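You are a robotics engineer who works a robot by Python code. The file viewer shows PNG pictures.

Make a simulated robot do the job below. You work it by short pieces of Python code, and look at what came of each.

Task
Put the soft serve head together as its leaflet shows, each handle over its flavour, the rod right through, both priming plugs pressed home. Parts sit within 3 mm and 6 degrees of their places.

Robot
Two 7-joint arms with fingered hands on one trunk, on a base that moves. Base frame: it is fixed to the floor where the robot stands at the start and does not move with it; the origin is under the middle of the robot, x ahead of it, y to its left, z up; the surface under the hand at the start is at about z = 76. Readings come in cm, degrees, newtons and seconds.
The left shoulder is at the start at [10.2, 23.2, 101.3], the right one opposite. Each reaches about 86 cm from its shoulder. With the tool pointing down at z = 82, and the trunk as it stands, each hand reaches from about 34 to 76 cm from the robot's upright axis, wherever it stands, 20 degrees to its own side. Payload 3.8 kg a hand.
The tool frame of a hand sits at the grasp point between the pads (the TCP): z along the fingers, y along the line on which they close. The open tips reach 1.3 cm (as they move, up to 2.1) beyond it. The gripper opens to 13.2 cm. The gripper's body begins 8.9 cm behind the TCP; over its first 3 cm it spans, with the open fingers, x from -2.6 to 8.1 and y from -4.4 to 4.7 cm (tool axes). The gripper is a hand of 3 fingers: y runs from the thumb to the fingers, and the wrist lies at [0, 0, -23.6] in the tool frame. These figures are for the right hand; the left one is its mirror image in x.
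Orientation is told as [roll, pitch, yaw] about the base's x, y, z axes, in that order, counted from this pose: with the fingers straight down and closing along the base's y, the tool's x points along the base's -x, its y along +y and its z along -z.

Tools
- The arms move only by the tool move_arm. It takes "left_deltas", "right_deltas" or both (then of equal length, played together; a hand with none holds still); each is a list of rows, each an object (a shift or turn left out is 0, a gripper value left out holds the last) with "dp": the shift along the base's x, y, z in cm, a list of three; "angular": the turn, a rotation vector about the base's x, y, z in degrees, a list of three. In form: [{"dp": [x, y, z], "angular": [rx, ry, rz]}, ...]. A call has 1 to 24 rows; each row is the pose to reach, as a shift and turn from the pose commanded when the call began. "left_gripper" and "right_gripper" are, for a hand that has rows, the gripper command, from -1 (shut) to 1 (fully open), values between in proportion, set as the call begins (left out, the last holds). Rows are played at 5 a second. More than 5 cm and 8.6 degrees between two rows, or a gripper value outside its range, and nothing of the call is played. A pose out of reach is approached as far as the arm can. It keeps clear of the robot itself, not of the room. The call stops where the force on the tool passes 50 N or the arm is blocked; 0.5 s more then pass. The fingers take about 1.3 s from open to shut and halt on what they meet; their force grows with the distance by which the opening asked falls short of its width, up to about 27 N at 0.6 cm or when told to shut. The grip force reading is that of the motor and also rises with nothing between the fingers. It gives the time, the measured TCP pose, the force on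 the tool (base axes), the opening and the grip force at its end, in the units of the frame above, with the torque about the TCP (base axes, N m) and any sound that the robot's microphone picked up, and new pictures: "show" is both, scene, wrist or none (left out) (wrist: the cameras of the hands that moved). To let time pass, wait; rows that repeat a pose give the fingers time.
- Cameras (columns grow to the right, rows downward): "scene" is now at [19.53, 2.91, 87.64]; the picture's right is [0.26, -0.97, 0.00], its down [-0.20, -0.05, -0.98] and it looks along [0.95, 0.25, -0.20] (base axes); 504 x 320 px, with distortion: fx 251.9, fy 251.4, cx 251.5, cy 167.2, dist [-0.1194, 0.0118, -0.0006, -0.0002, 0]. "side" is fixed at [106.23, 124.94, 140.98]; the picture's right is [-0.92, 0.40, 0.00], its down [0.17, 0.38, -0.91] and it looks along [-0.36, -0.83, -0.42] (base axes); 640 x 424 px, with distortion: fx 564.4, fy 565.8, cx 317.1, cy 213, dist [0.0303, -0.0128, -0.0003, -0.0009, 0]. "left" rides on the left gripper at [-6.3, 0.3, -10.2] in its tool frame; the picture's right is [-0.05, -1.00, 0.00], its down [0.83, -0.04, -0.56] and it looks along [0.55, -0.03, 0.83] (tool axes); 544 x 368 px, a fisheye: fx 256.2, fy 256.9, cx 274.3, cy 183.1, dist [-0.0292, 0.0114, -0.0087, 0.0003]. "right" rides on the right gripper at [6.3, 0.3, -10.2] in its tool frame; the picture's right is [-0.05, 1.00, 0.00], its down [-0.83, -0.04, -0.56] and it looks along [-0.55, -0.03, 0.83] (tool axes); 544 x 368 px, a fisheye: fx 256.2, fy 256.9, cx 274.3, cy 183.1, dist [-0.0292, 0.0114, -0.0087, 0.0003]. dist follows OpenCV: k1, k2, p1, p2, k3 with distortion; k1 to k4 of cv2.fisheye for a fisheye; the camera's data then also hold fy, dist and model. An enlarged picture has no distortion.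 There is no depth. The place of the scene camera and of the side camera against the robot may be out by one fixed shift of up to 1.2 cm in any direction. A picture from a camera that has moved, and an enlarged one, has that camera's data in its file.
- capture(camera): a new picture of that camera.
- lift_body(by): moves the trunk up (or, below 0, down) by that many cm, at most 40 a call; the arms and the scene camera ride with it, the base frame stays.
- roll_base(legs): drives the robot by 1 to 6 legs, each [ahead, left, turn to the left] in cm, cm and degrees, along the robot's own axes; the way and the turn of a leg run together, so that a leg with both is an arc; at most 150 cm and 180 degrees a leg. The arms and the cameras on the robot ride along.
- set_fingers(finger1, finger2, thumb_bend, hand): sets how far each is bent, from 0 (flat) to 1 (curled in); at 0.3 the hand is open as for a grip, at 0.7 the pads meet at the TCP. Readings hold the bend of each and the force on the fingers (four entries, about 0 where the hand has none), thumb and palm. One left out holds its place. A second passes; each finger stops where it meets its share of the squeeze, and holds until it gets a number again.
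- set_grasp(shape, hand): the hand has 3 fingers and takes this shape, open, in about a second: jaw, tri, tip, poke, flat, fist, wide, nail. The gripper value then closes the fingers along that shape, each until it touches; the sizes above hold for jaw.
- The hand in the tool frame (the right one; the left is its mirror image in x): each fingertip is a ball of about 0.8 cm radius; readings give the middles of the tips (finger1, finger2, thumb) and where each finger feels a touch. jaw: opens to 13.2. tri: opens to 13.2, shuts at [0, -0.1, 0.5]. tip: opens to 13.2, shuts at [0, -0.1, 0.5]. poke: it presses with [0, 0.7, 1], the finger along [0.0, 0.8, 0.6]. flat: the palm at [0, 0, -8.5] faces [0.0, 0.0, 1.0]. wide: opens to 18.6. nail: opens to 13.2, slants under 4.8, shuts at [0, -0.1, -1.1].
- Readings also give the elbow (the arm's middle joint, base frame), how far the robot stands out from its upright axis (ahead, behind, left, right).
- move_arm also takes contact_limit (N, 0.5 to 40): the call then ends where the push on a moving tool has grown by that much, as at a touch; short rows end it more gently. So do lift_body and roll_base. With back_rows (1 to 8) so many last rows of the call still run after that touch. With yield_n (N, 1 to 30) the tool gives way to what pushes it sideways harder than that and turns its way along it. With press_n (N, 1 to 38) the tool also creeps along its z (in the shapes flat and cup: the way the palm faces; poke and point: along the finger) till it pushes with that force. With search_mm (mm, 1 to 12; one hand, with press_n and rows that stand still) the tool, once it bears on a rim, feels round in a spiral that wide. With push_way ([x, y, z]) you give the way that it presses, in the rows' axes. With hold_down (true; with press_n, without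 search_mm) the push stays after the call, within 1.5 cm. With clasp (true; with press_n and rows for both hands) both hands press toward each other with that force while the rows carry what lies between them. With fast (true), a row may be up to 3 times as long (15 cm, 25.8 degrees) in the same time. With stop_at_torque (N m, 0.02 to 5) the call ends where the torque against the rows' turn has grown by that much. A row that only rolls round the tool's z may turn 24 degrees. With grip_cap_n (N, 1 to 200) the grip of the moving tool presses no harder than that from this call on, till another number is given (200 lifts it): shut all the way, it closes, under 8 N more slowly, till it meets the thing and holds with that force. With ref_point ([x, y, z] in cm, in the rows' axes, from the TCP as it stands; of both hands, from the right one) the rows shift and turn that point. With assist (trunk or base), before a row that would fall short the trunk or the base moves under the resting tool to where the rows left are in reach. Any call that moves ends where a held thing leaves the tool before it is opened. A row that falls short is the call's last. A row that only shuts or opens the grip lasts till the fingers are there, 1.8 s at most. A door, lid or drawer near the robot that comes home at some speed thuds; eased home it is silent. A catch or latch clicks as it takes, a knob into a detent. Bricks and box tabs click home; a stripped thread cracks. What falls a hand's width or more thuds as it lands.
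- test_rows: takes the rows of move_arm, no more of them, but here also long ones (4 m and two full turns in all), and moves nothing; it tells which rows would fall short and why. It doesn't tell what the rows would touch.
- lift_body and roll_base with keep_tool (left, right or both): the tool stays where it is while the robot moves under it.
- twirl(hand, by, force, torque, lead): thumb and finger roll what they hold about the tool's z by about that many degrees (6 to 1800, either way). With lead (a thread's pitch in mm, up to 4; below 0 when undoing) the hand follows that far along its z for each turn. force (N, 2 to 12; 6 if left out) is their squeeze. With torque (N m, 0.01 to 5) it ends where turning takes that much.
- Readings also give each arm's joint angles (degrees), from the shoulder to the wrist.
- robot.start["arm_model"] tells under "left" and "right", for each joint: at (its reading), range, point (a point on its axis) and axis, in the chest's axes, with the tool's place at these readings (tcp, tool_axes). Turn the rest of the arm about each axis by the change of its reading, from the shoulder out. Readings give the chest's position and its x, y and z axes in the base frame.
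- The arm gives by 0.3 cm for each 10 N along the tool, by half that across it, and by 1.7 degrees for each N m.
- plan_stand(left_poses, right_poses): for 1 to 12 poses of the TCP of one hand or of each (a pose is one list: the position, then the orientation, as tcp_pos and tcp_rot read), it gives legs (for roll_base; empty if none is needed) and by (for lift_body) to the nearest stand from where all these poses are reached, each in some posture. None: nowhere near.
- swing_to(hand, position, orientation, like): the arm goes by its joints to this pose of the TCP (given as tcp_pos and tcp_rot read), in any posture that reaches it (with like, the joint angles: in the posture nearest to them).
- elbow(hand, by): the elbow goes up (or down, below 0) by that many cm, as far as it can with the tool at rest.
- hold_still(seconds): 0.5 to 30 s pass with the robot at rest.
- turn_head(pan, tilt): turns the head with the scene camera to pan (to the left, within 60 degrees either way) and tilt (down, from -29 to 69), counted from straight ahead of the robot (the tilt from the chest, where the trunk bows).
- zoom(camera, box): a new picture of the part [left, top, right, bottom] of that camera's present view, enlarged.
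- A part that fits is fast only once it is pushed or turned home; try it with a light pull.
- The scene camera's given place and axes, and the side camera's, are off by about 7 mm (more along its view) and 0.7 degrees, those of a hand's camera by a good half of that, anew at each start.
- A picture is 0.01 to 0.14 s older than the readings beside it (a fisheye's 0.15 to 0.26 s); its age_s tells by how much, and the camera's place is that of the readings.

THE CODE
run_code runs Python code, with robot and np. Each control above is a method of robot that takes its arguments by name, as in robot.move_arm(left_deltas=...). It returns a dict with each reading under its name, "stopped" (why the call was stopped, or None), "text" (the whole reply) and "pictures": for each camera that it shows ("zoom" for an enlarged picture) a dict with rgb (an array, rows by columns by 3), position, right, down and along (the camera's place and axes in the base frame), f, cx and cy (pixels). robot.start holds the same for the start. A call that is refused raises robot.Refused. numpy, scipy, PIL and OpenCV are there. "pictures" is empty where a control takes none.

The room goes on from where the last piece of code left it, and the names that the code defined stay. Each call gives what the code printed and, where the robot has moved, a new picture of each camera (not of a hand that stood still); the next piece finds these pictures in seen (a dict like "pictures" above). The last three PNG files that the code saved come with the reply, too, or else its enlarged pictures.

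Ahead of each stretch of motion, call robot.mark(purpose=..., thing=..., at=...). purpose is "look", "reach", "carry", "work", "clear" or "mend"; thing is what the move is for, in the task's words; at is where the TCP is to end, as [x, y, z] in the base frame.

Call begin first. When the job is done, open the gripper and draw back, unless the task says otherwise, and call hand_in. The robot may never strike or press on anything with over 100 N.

Request:
begin()

```text
The code runs in /workdir/runs/start0.
t: 0.0
left_tcp_pos: [50.42, 20.63, 103.96]
left_tcp_rot: [-0.1, 0.1, 0.0]
left_wrist_force: [0.3, -0.4, -0.2]
left_torque: [0.01, 0.0, 0.01]
left_grip_width: 13.18
left_gripper_force: 0.1
left_shape: jaw
left_bend: [0.3, 0.3, 0.3]
left_finger forces: [0.0, 0.0, 0.0, 0.0, 0.1, 0.0]
left_fingertips: [[-1.17, 7.4, 0.56], [1.24, 7.41, 0.5], [-0.01, -7.53, 0.41]]
left_joint angles: [139.1, 70.4, -66.6, 89.6, -67.2, 115.2, -32.7]
left_elbow: [33.78, 41.44, 113.97]
right_tcp_pos: [34.99, -12.71, 95.76]
right_tcp_rot: [0.0, 0.1, -0.1]
right_wrist_force: [-0.9, -0.9, 0.7]
right_torque: [0.02, -0.02, 0.0]
right_grip_width: 13.23
right_gripper_force: 0.1
right_shape: jaw
right_bend: [0.3, 0.3, 0.3]
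right_finger forces: [0.0, 0.0, 0.0, 0.0, 0.0, 0.0]
right_fingertips: [[1.22, 7.34, 0.53], [-1.24, 7.33, 0.42], [-0.02, -7.55, 0.33]]
right_joint angles: [121.1, 62.6, -42.4, 127.4, 120.1, -111.6, 10.7]
right_elbow: [37.7, -39.58, 106.93]
trunk travel left (down, up): [-30.0, 18.2]
robot x, y, heading: [-0.46, -0.34, -0.1]
stands out: [59.2, 28.9, 48.5, 47.1]
chest position: [5.51, 0.07, 100.27]
chest axes: [[0.8433, 0.0, -0.5375], [0.0, 1.0, 0.0], [0.5375, 0.0, 0.8433]]
head pan, tilt: [14.9, 11.8]
at 0 s; pictures: scene, right, left, side
```

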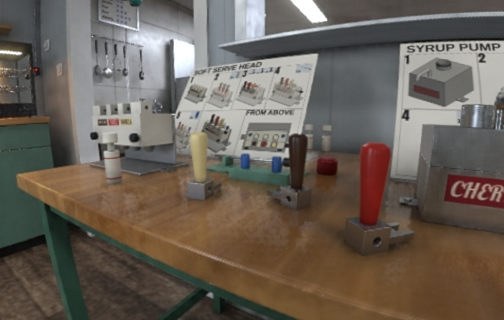

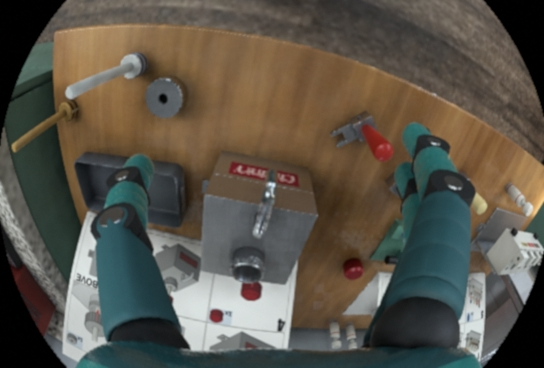

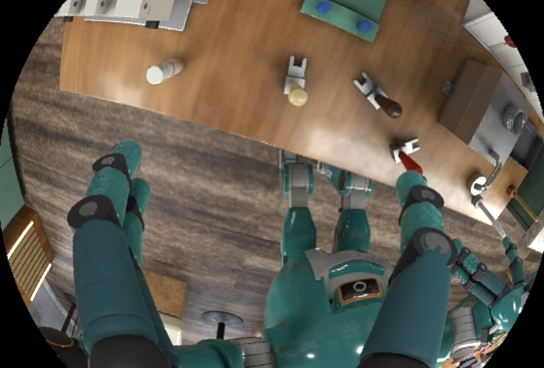

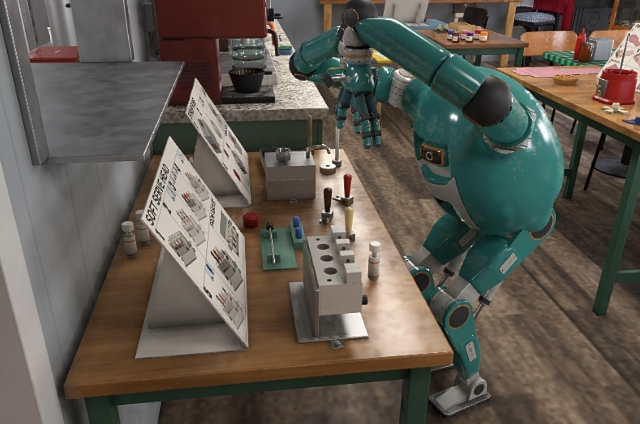

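```python
from PIL import Image
import os
def save(p,name,scale=1):
    im=Image.fromarray(p['rgb'])
    if scale!=1: im=im.resize((im.width*scale,im.height*scale),Image.LANCZOS)
    im.save(name)
r=robot.zoom(camera='scene',box=[165,45,325,175])
print(r['text']); print({k:v for k,v in r['pictures']['zoom'].items() if k!='rgb'}, r['pictures']['zoom']['rgb'].shape)
save(r['pictures']['zoom'],'a.png',2)
r=robot.zoom(camera='scene',box=[80,90,190,190]); save(r['pictures']['zoom'],'b.png',2)
r=robot.zoom(camera='side',box=[230,160,410,360]); save(r['pictures']['zoom'],'c.png',2)
print(robot.start.keys())
```

```text
2.35 times; it has an f, cx and cy of its own
{'position': array([19.53,  2.91, 87.64]), 'right': array([ 0.2577, -0.9662,  0.    ]), 'down': array([-0.1968, -0.0525, -0.979 ]), 'along': array([ 0.946 ,  0.2523, -0.2037]), 'f': 591.2, 'cx': 268.2, 'cy': 300.1, 'age_s': 0.033} (319, 504, 3)
dict_keys(['stopped', 'text', 't', 'left_tcp_pos', 'left_tcp_rot', 'left_wrist_force', 'left_torque', 'left_grip_width', 'left_gripper_force', 'left_shape', 'left_bend', 'left_finger forces', 'left_fingertips', 'left_joint angles', 'left_elbow', 'right_tcp_pos', 'right_tcp_rot', 'right_wrist_force', 'right_torque', 'right_grip_width', 'right_gripper_force', 'right_shape', 'right_bend', 'right_finger forces', 'right_fingertips', 'right_joint angles', 'right_elbow', 'trunk travel left (down, up)', 'robot x, y, heading', 'stands out', 'chest position', 'chest axes', 'head pan, tilt', 'pictures', 'arm_model'])
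at 0 s; pictures: a.png, b.png, c.png
```

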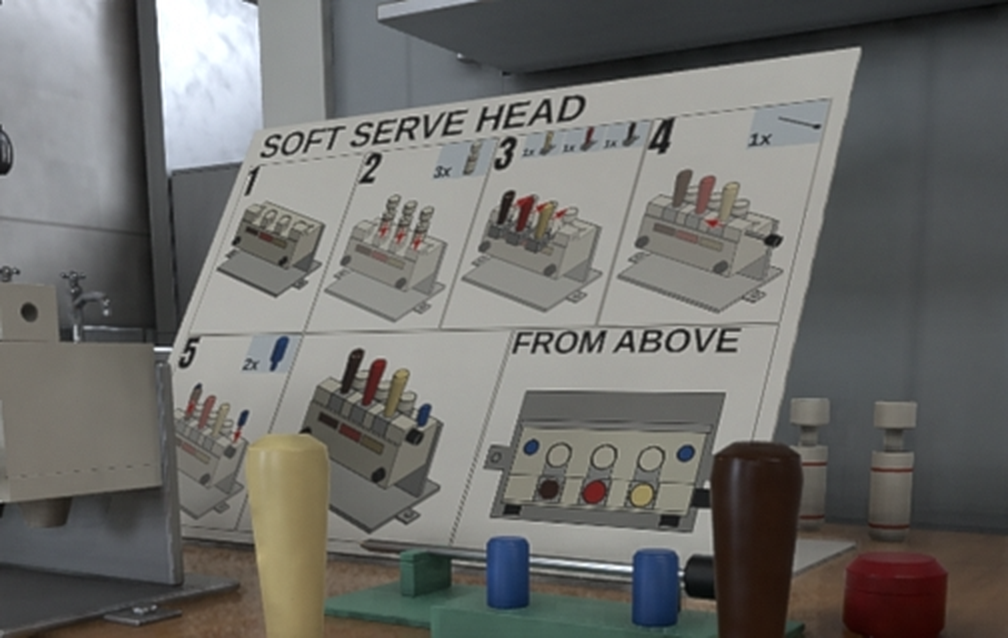

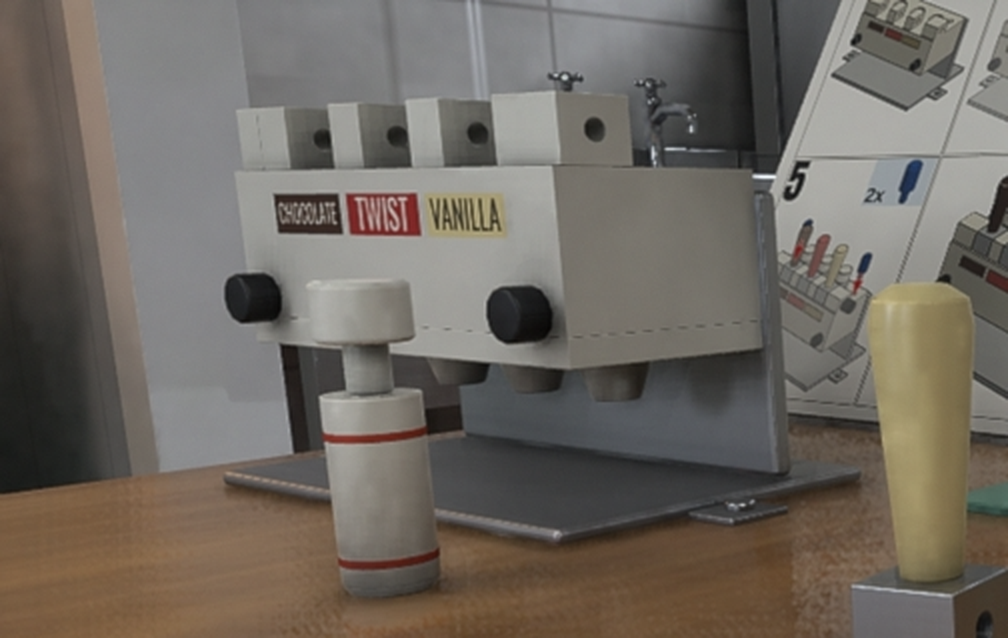

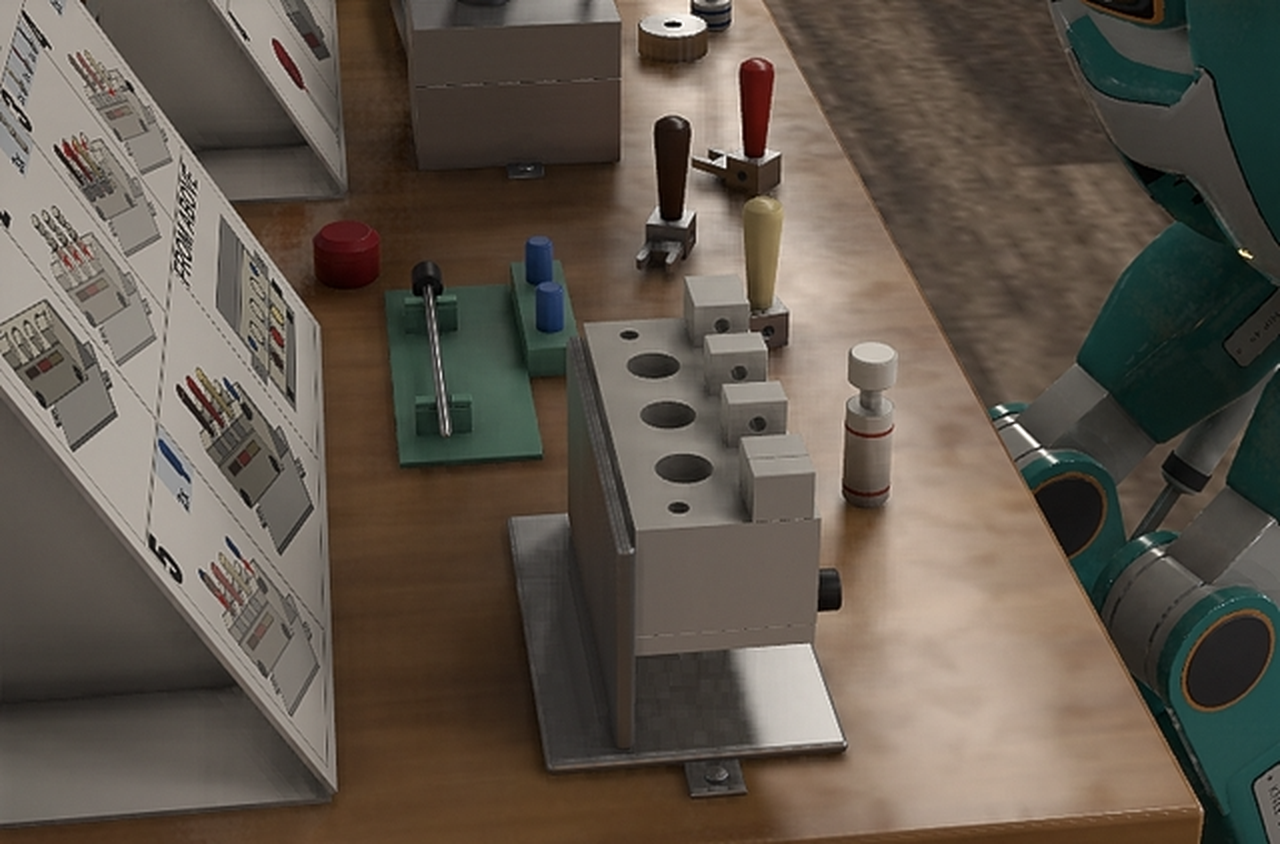

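```python
r=robot.zoom(camera='scene',box=[200,62,270,112]); save(r['pictures']['zoom'],'a.png',2)
r=robot.zoom(camera='scene',box=[250,58,320,108]); save(r['pictures']['zoom'],'b.png',2)
r=robot.zoom(camera='scene',box=[170,105,300,165]); save(r['pictures']['zoom'],'c.png',2)
```

```text
at 0 s; pictures: a.png, b.png, c.png
```

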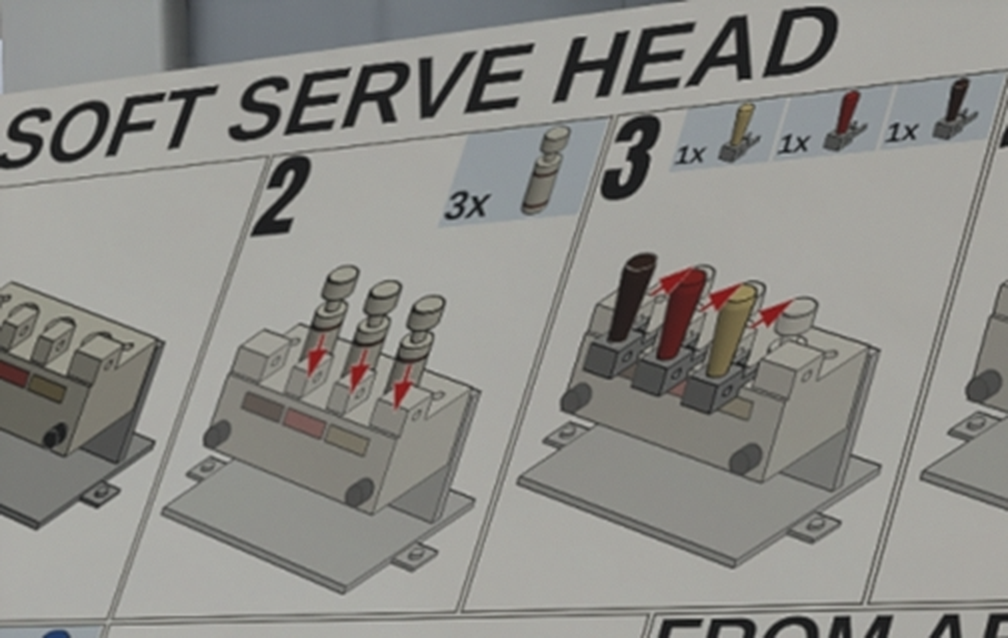

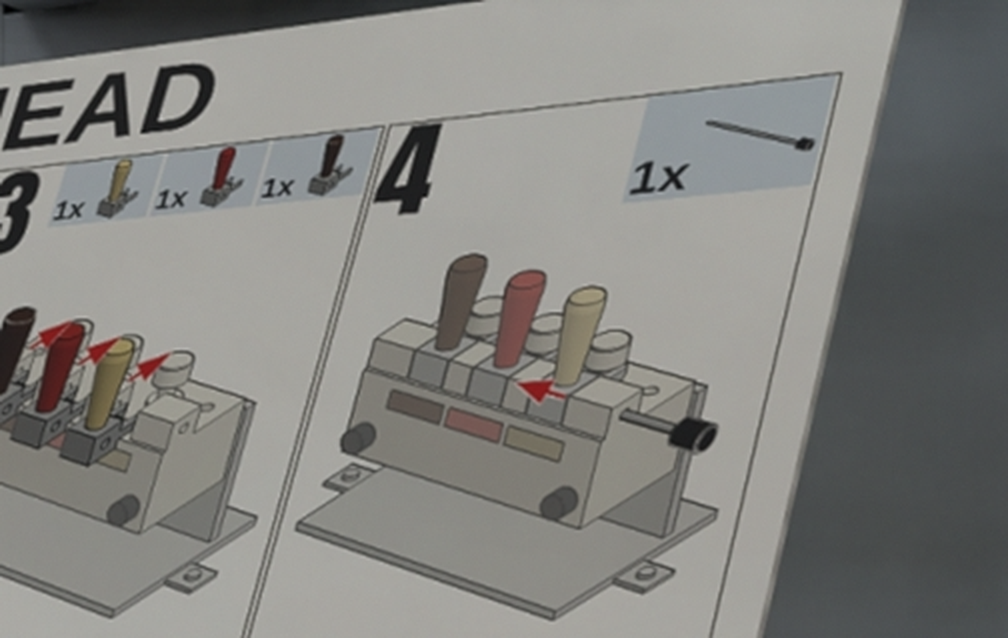

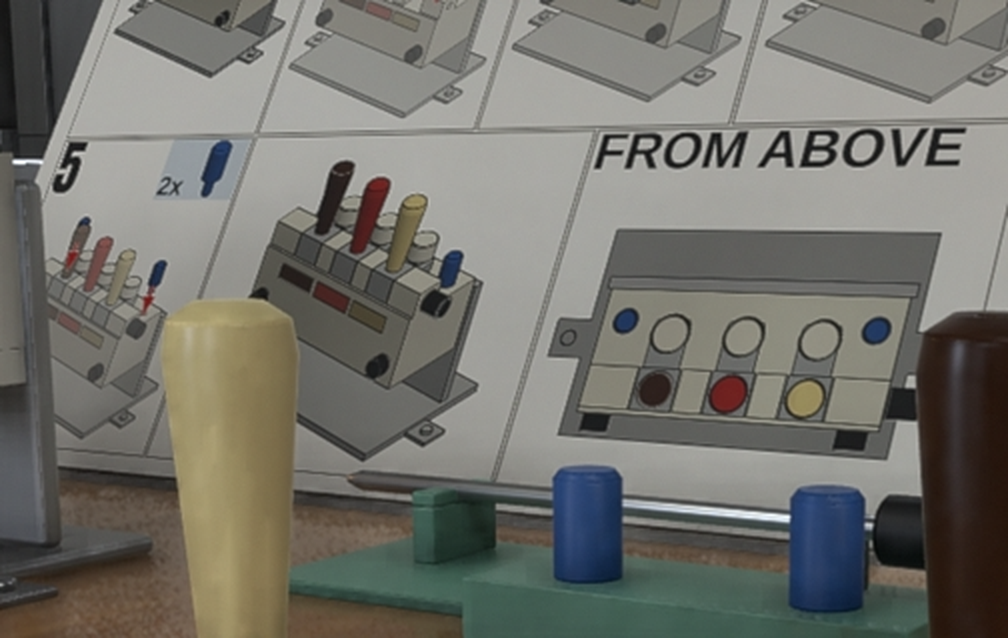

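```python
r=robot.zoom(camera='side',box=[90,190,200,280]); save(r['pictures']['zoom'],'a.png',2)
r=robot.zoom(camera='side',box=[240,195,340,280]); save(r['pictures']['zoom'],'b.png',2)
r=robot.zoom(camera='side',box=[290,215,400,300]); save(r['pictures']['zoom'],'c.png',2)
```

```text
at 0 s; pictures: a.png, b.png, c.png
```

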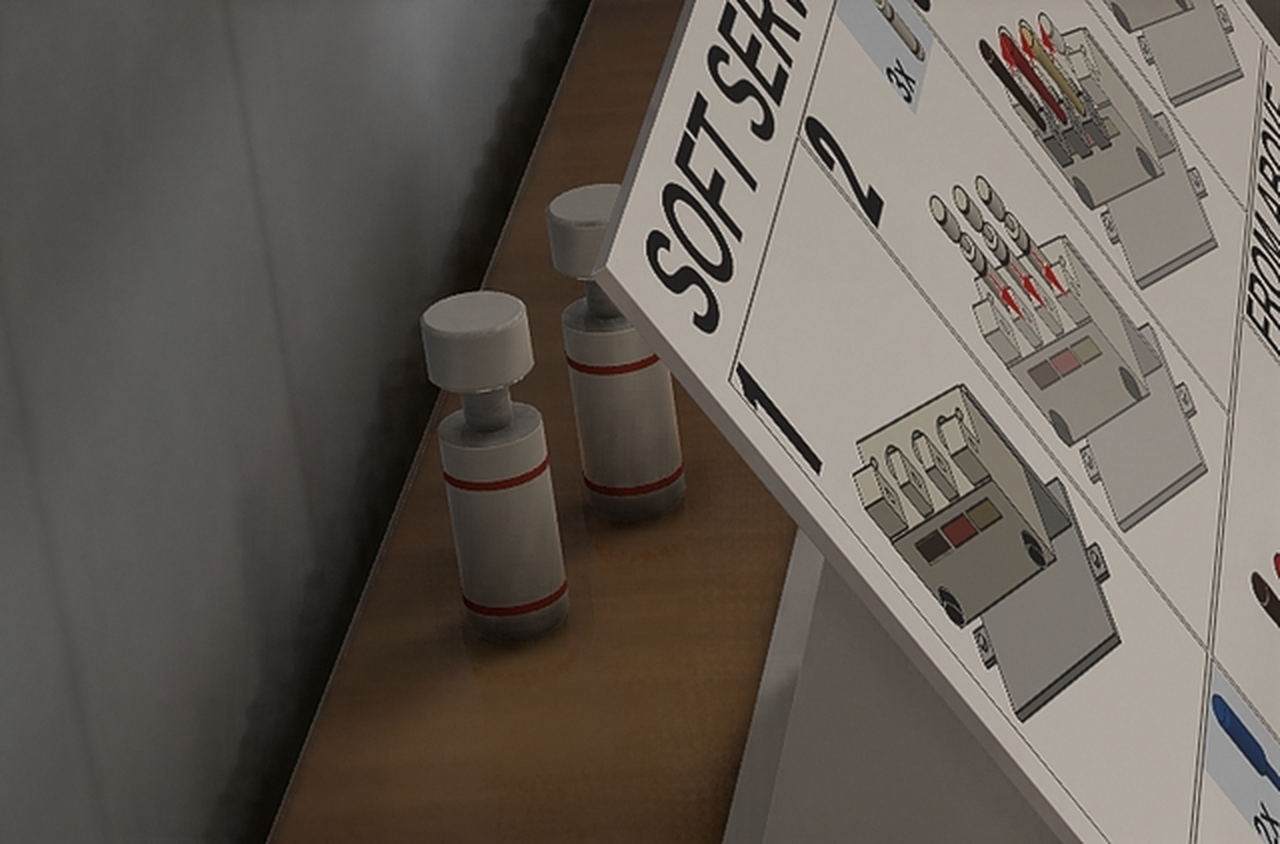

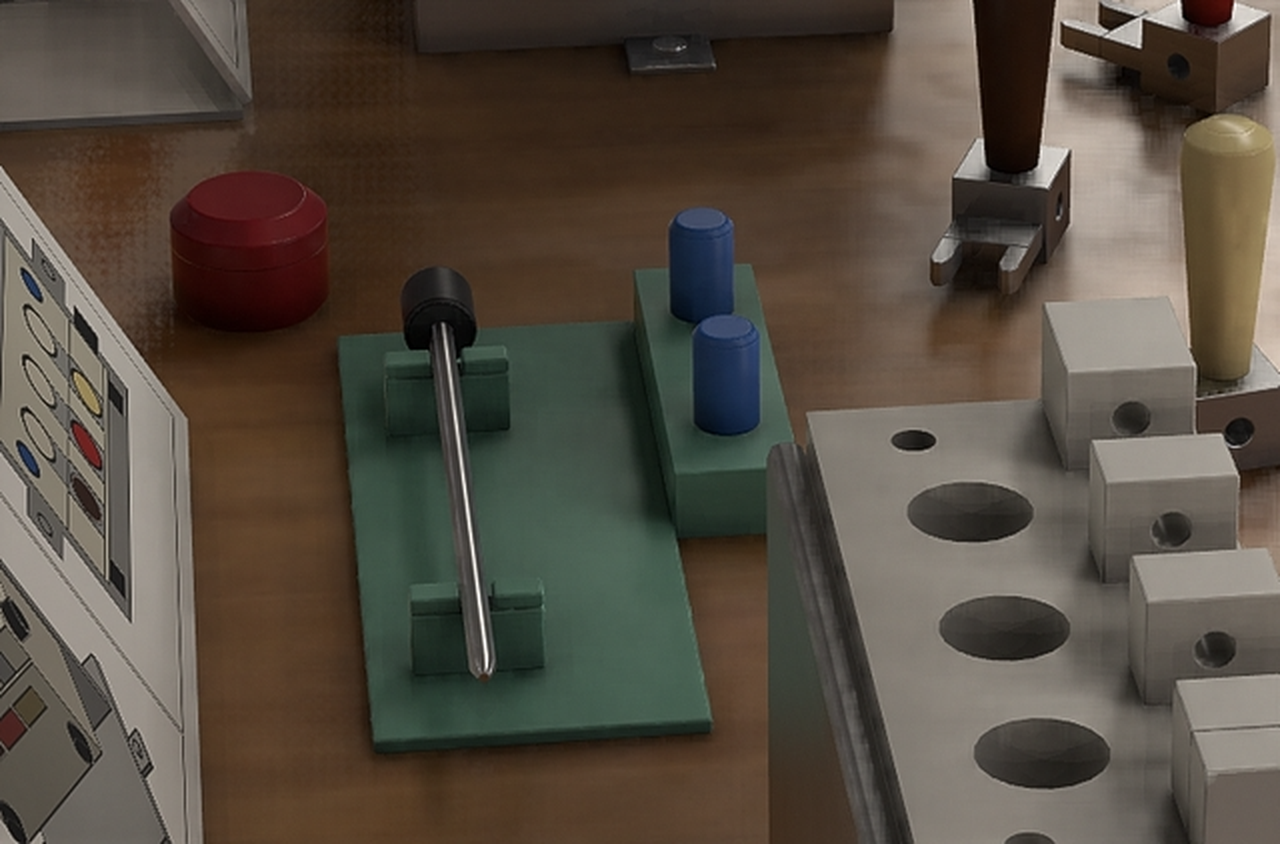

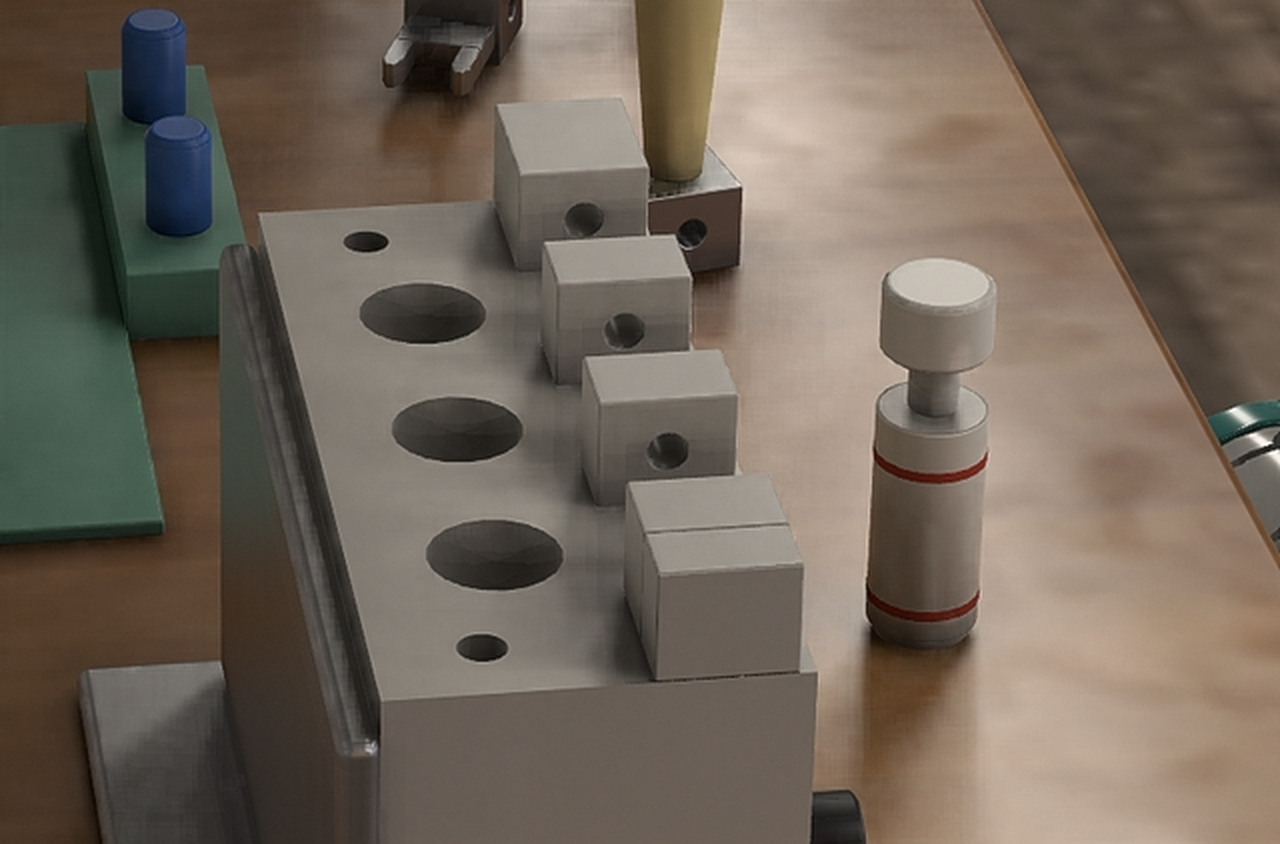

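```python
import cv2
from scipy.spatial.transform import Rotation as Rot
from scipy.optimize import least_squares
np.set_printoptions(precision=2,suppress=True,linewidth=150)
Z={}
def zoom(name,cam,box,fn=None,scale=2):
    r=robot.zoom(camera=cam,box=box); p=r['pictures']['zoom']; p['scale']=scale; p['cam']=cam; Z[name]=p
    if fn: save(p,fn,scale)
    return p
def ray(p,u,v):
    # u,v in displayed (scaled) picture px
    s=p.get('scale',1)
    u=(u+0.5)/s-0.5; v=(v+0.5)/s-0.5
    d=np.array(p['along'])+np.array(p['right'])*(u-p['cx'])/p['f']+np.array(p['down'])*(v-p['cy'])/p['f']
    return np.array(p['position'],float),d/np.linalg.norm(d)
def onz(p,u,v,z):
    o,d=ray(p,u,v); return o+d*(z-o[2])/d[2]
def proj(p,X):
    X=np.atleast_2d(X)-np.array(p['position']); s=p.get('scale',1)
    z=X@p['along']; u=X@p['right']/z*p['f']+p['cx']; v=X@p['down']/z*p['f']+p['cy']
    return np.stack([(u+0.5)*s-0.5,(v+0.5)*s-0.5],1)
def tri(*rays):
    A=np.zeros((3,3));b=np.zeros(3)
    for o,d in rays:
        M=np.eye(3)-np.outer(d,d);A+=M;b+=M@o
    X=np.linalg.solve(A,b)
    return X,[round(float(np.linalg.norm(np.cross(X-o,d))),2) for o,d in rays]
for k,p in robot.start['pictures'].items(): print(k,{a:b for a,b in p.items() if a!='rgb'})
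print(robot.start['arm_model'])
zoom('sc_head','scene',[80,90,190,190]); zoom('sd_head','side',[290,215,400,300]); zoom('sd_back','side',[90,190,200,280]); zoom('sd_mat','side',[240,195,340,280]); zoom('sd_all','side',[230,160,410,360]); zoom('sc_leaf','scene',[165,45,325,175])
zoom('sc_mid','scene',[175,115,345,225],'a.png')
zoom('sc_red','scene',[300,130,450,265],'b.png')
zoom('sd_wide','side',[0,20,400,400],'c.png')
```

```text
scene {'position': array([19.53,  2.91, 87.64]), 'right': array([ 0.26, -0.97,  0.  ]), 'down': array([-0.2 , -0.05, -0.98]), 'along': array([ 0.95,  0.25, -0.2 ]), 'f': 251.9, 'cx': 251.5, 'cy': 167.2, 'fy': 251.4, 'dist': array([-0.12,  0.01, -0.  , -0.  ,  0.  ]), 'model': 'radial', 'age_s': 0.033}
right {'position': array([ 28.71, -12.24, 106.07]), 'right': array([ 0.05,  1.  , -0.  ]), 'down': array([ 0.83, -0.05,  0.56]), 'along': array([ 0.55, -0.03, -0.83]), 'f': 256.2, 'cx': 274.3, 'cy': 183.1, 'fy': 256.9, 'dist': array([-0.03,  0.01, -0.01,  0.  ]), 'model': 'fisheye', 'age_s': 0.199}
left {'position': array([ 56.71,  20.82, 114.23]), 'right': array([ 0.05, -1.  , -0.  ]), 'down': array([-0.83, -0.04,  0.56]), 'along': array([-0.55, -0.03, -0.83]), 'f': 256.2, 'cx': 274.3, 'cy': 183.1, 'fy': 256.9, 'dist': array([-0.03,  0.01, -0.01,  0.  ]), 'model': 'fisheye', 'age_s': 0.224}
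side {'position': array([106.23, 124.94, 140.98]), 'right': array([-0.92,  0.4 ,  0.  ]), 'down': array([ 0.17,  0.38, -0.91]), 'along': array([-0.36, -0.83, -0.42]), 'f': 564.4, 'cx': 317.1, 'cy': 213.0, 'fy': 565.8, 'dist': array([ 0.03, -0.01, -0.  , -0.  ,  0.  ]), 'model': 'radial', 'age_s': 0.054}
{'left': {'at': [139.09, 70.45, -66.59, 89.57, -67.21, 115.16, -32.74], 'range': [[-66.0, 170.0], [-23.0, 147.0], [-147.0, 147.0], [2.0, 144.0], [-164.0, 164.0], [-115.0, 115.0], [-172.0, 172.0]], 'point': [[2.0, 17.39, 0.0], [3.34, 23.23, 3.42], [7.12, 29.34, 9.89], [16.5, 41.34, 26.81], [19.41, 35.98, 34.7], [23.14, 20.58, 47.29], [26.09, 20.58, 42.65]], 'axis': [[0.0, -0.9553, -0.2955], [-0.7558, -0.1935, 0.6256], [-0.3917, -0.6319, -0.6687], [0.9021, -0.1206, -0.4144], [-0.1842, 0.7609, -0.6223], [0.7092, 0.5412, 0.4518], [-0.5376, 0.0007, 0.8432]], 'slides': [False, False, False, False, False, False, False], 'tcp': [35.84, 20.57, 27.36], 'tool_axes': [[-0.8432, -0.0005, -0.5376], [-0.0001, 1.0, -0.0008], [0.5376, -0.0007, -0.8432]]}, 'right': {'at': [121.13, 62.57, -42.38, 127.36, 120.09, -111.61, 10.65], 'range': [[-66.0, 170.0], [-23.0, 147.0], [-147.0, 147.0], [2.0, 144.0], [-164.0, 164.0], [-115.0, 115.0], [-172.0, 172.0]], 'point': [[2.0, -17.39, 0.0], [3.75, -23.38, 2.96], [9.56, -28.92, 8.35], [23.21, -39.73, 23.0], [21.42, -31.1, 27.65], [14.5, -12.61, 32.09], [17.46, -12.6, 27.45]], 'axis': [[0.0, -0.9553, 0.2955], [0.517, -0.2529, -0.8177], [0.6012, -0.5727, 0.5573], [-0.7986, -0.4055, 0.4448], [-0.342, 0.9138, 0.2191], [0.8289, 0.1835, 0.5284], [0.5375, 0.0003, -0.8433]], 'slides': [False, False, False, False, False, False, False], 'tcp': [27.2, -12.6, 12.16], 'tool_axes': [[-0.8433, 0.0014, -0.5375], [0.001, 1.0, 0.001], [0.5375, 0.0003, -0.8433]]}}
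at 0 s; pictures: a.png, b.png, c.png
```

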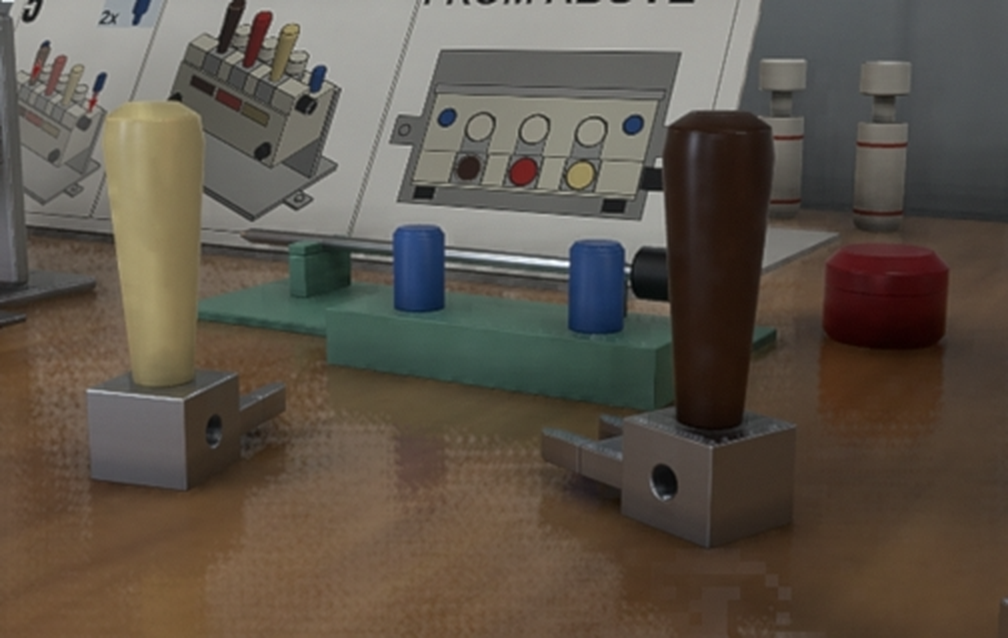

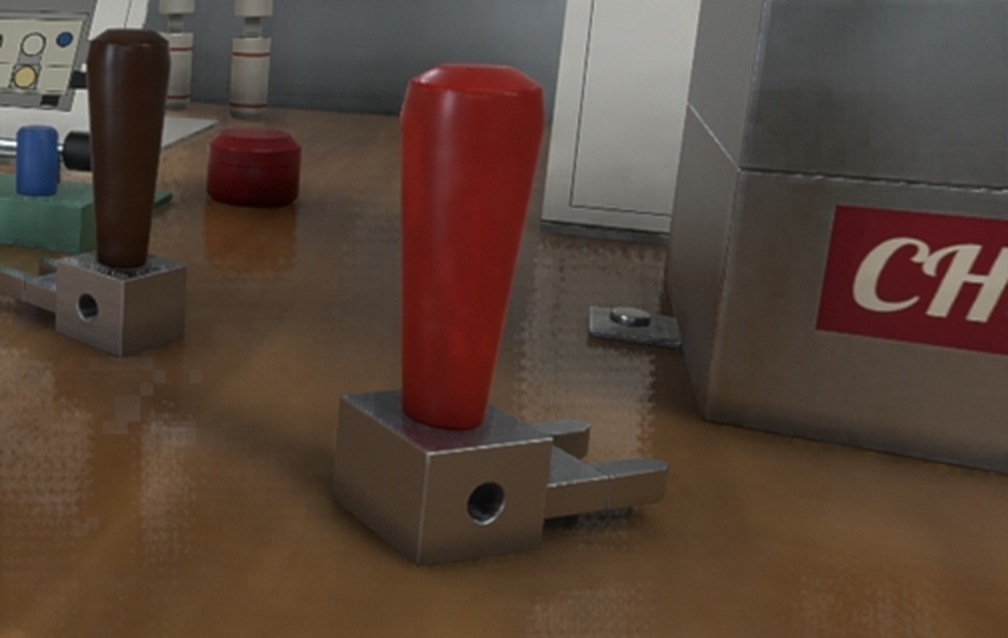

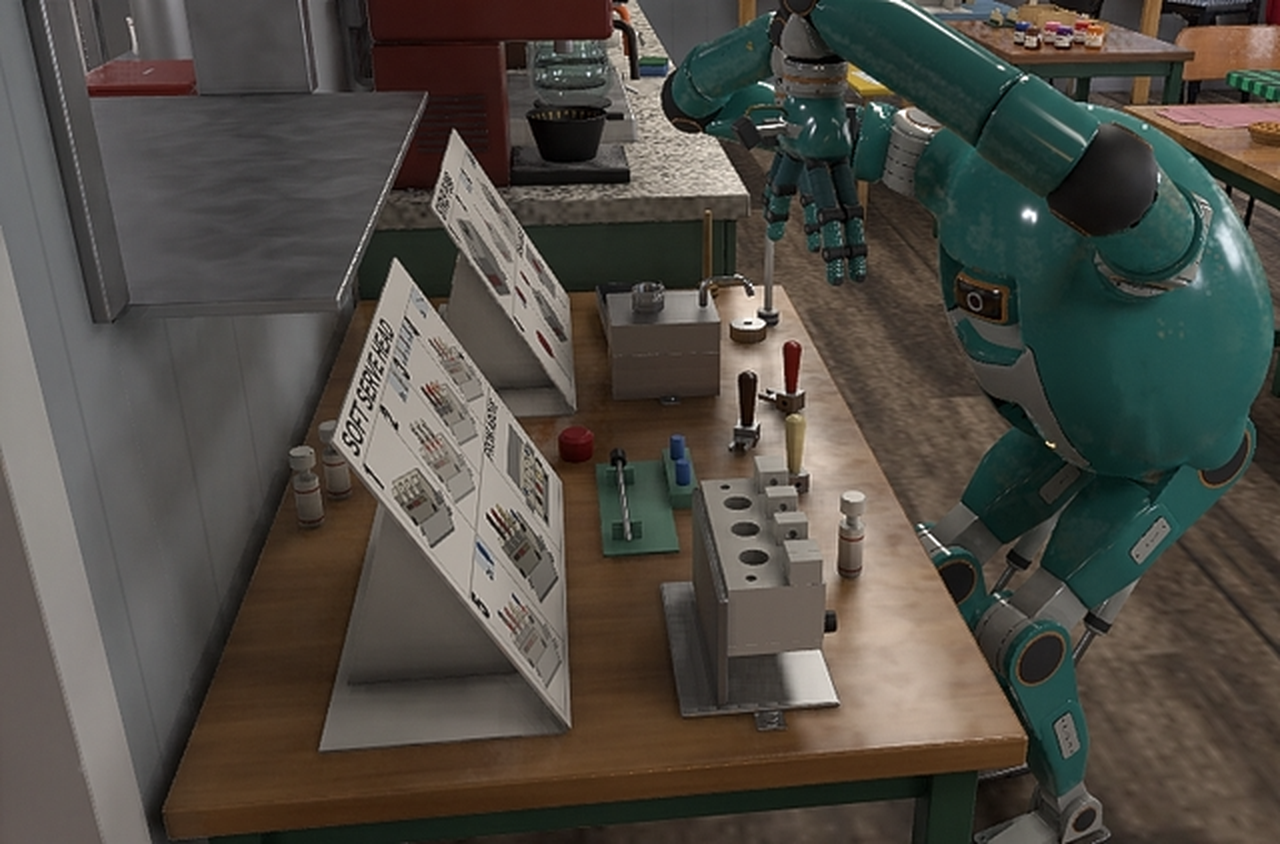

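```python
zoom('l_parts','left',[255,0,435,180],'a.png')
zoom('l_head','left',[50,0,230,120],'b.png')
zoom('r_back','right',[290,230,420,360],'c.png')
for k in ['l_parts','l_head','r_back']: print({a:b for a,b in Z[k].items() if a!='rgb'})
```

```text
{'position': array([ 56.71,  20.82, 114.23]), 'right': array([ 0.05, -1.  , -0.  ]), 'down': array([-0.83, -0.04,  0.56]), 'along': array([-0.55, -0.03, -0.83]), 'f': 498.3, 'cx': 53.1, 'cy': 549.8, 'age_s': 0.224, 'scale': 2, 'cam': 'left'}
{'position': array([ 56.71,  20.82, 114.23]), 'right': array([ 0.05, -1.  , -0.  ]), 'down': array([-0.83, -0.04,  0.56]), 'along': array([-0.55, -0.03, -0.83]), 'f': 276.7, 'cx': 593.3, 'cy': 593.3, 'age_s': 0.224, 'scale': 2, 'cam': 'left'}
{'position': array([ 28.71, -12.24, 106.07]), 'right': array([ 0.05,  1.  , -0.  ]), 'down': array([ 0.83, -0.05,  0.56]), 'along': array([ 0.55, -0.03, -0.83]), 'f': 669.9, 'cx': -24.8, 'cy': -124.1, 'age_s': 0.199, 'scale': 2, 'cam': 'right'}
at 0 s; pictures: a.png, b.png, c.png
```

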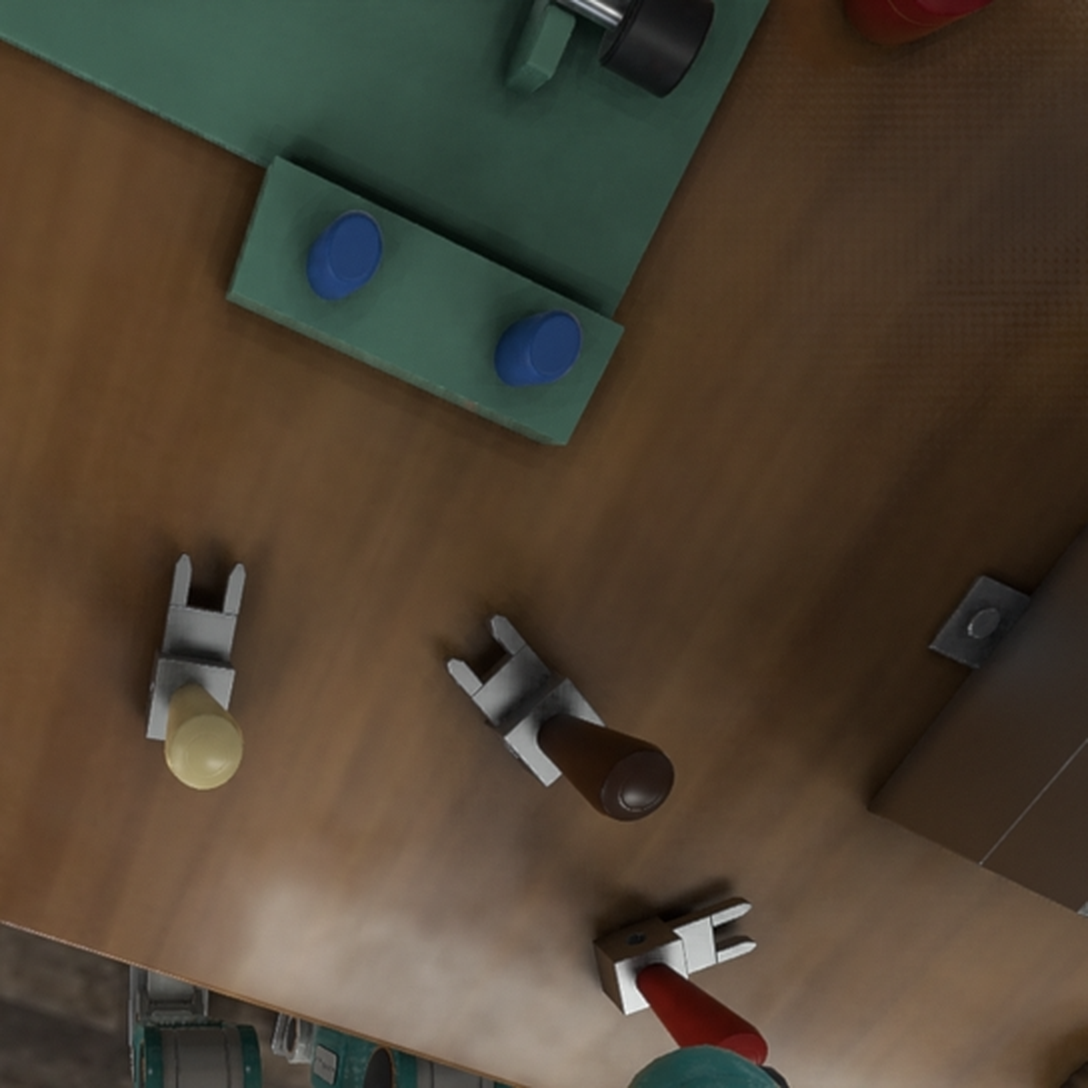

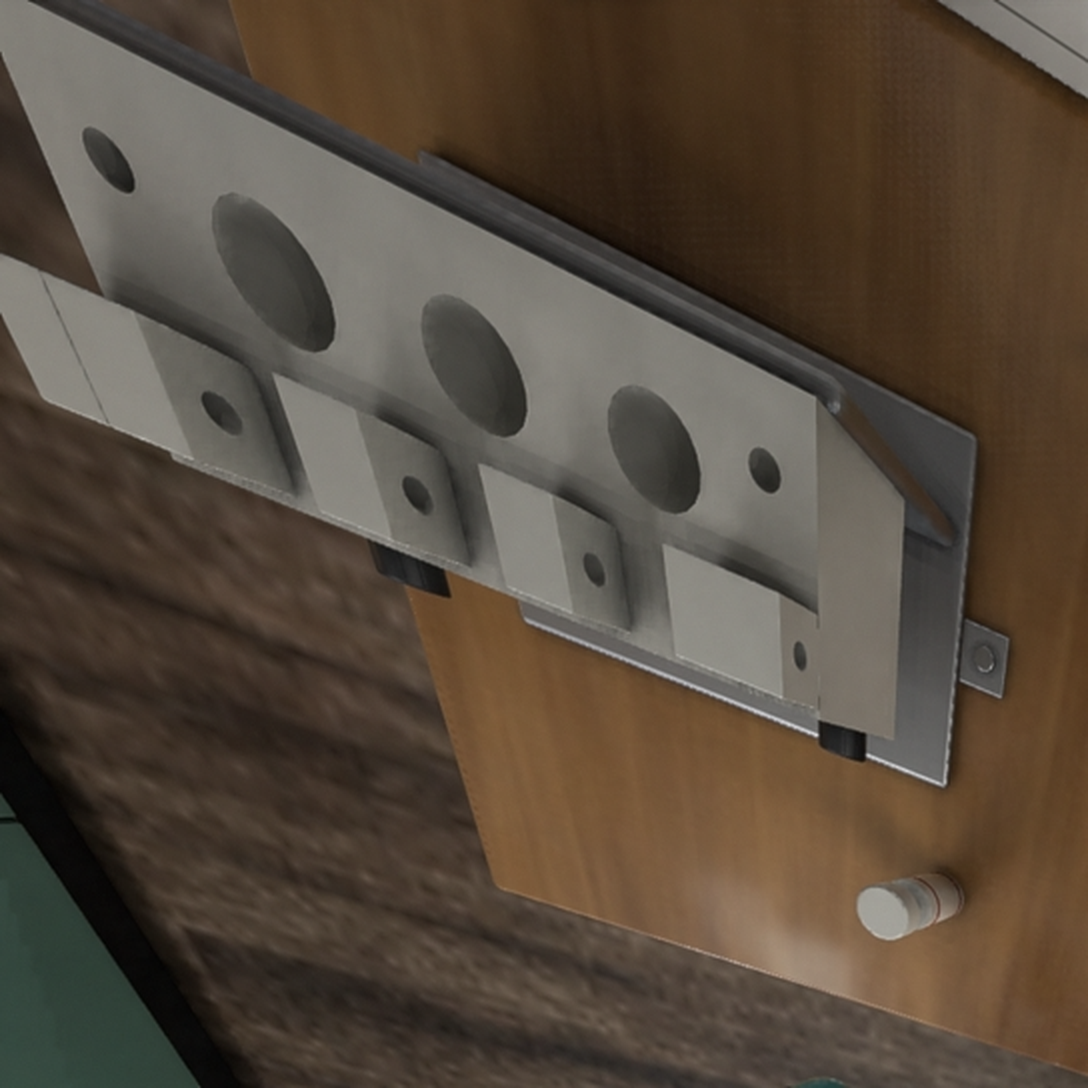

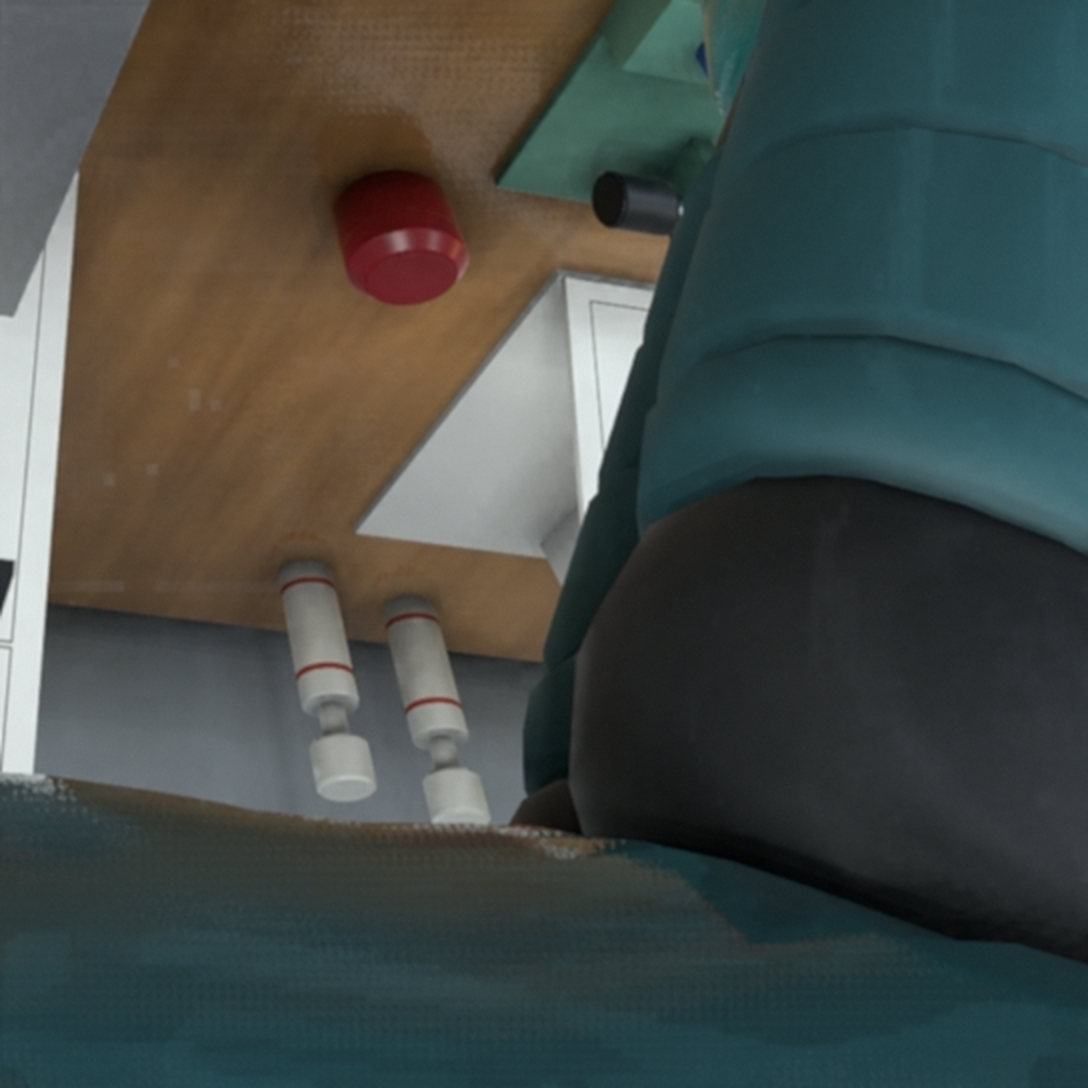

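```python
obs={
'v1top':[('l_head',882,912),('sc_head',359,286),('sd_head',939,281)],
'hC':[('l_head',274,272),('sd_head',495,554)],
'hT':[('l_head',474,365),('sd_head',457,429)],
'hV':[('l_head',654,449),('sd_head',422,313)],
'pL':[('l_head',108,160),('sd_head',482,647)],
'pR':[('l_head',764,470),('sd_head',366,241)],
'rodhole':[('l_head',799,655),('sc_head',595,128)],
'rh2':[('l_head',594,568),('sc_head',477,132)],
'rh3':[('l_head',416,494),('sc_head',397,136)],
'cornerRR':[('l_head',817,398),('sc_head',752,169),('sd_head',259,213)],
'plateFR':[('l_head',946,785),('sc_head',556,535)],
'plateRR':[('l_head',976,436),('sc_head',859,471),('sd_head',82,670)],
'yel':[('l_parts',203,750),('sc_mid',154,105),('sd_all',763,201)],
'brn':[('l_parts',639,785),('sc_mid',719,114),('sd_all',672,121)],
'red':[('sc_red',476,68),('sd_all',757,62)],
'vA':[('r_back',346,786),('sc_mid',886,63),('sd_back',595,203)],
'vB':[('sc_mid',783,61),('sd_back',473,315)],
'plL':[('l_parts',357,246),('sc_mid',419,229),('sd_mat',726,327)],
'plR':[('l_parts',555,342),('sc_mid',597,244),('sd_mat',701,218)],
'rodtip':[('sc_mid',245,235),('sd_mat',485,678)],
'cap':[('r_back',407,275),('sc_mid',886,249),('sd_mat',248,195)],
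'leafTR':[('sc_leaf',860,48),('sd_wide',395,259)],
'leafTL':[('sc_leaf',255,130),('sd_wide',333,441)],
'standRR':[('r_back',356,531),('sc_mid',838,233)],
'standFR':[('r_back',562,272),('sd_mat',186,420)],
'shelfL':[('sc_leaf',379,17),('sd_wide',339,311)],
}
P={}
for k,v in obs.items():
    X,e=tri(*[ray(Z[n],u,w) for n,u,w in v]);P[k]=X;print(k,X,e)
print('table', [onz(Z['sd_wide'],u,v,76) for u,v in [(1026,737),(778,287),(165,812),(361,302)]])
print('syrup leaf',onz(Z['sd_wide'],575,411,76),onz(Z['r_back'],79,175,76), onz(Z['sc_red'],541,222,76))
```

```text
v1top [52.5  34.75 85.49] [0.26, 1.07, 1.25]
hC [68.02 45.12 88.77] [0.73, 0.73]
hT [66.77 40.78 88.84] [0.76, 0.76]
hV [65.53 36.46 88.92] [0.79, 0.79]
pL [69.51 47.89 88.72] [0.76, 0.76]
pR [65.33 33.38 88.96] [0.84, 0.84]
rodhole [60.38 34.07 89.24] [0.22, 0.22]
rh2 [62.06 39.86 89.19] [0.25, 0.25]
rh3 [63.37 44.36 89.13] [0.23, 0.23]
cornerRR [66.71 31.97 88.54] [0.55, 0.93, 1.35]
plateFR [57.33 34.26 77.01] [0.29, 0.29]
plateRR [70.05 30.29 77.5 ] [0.52, 1.04, 1.47]
yel [50.17 17.64 86.06] [0.53, 0.91, 1.21]
brn [50.03  5.04 86.03] [0.82, 0.66, 1.2]
red [41.77 -2.14 86.08] [0.68, 0.68]
vA [95.69  0.13 85.06] [1.27, 0.53, 1.63]
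vB [99.59  5.4  85.64] [1.01, 1.01]
plL [61.64 14.59 81.48] [0.67, 0.88, 1.36]
plR [60.06  8.91 81.52] [0.76, 0.8, 1.37]
rodtip [71.93 24.75 79.5 ] [1.07, 1.07]
cap [69.19  0.46 79.79] [1.25, 0.6, 1.6]
leafTR [ 88.37   3.56 104.01] [0.61, 0.61]
leafTL [ 99.64  44.42 103.92] [0.89, 0.89]
standRR [89.84  2.23 76.73] [0.35, 0.35]
standFR [72.73  6.55 77.38] [1.39, 1.39]
shelfL [ 97.24  34.13 109.78] [0.61, 0.61]
table [array([51.28, 59.59, 76.  ]), array([ 19.76, -51.56,  76.  ]), array([115.03,  41.29,  76.  ]), array([ 83.19, -71.06,  76.  ])]
syrup leaf [ 65.05 -16.98  76.  ] [66.33 -9.94 76.  ] [ 70.25 -11.23  76.  ]
at 0 s; pictures: none, as the robot has not moved
```

```python
zoom('sd_legs','side',[380,120,640,424],'a.png')
zoom('sd_hand','side',[310,20,420,160],'b.png')
zoom('sc_shelf','scene',[200,0,504,190],'c.png')
```

```text
at 0 s; pictures: a.png, b.png, c.png
```

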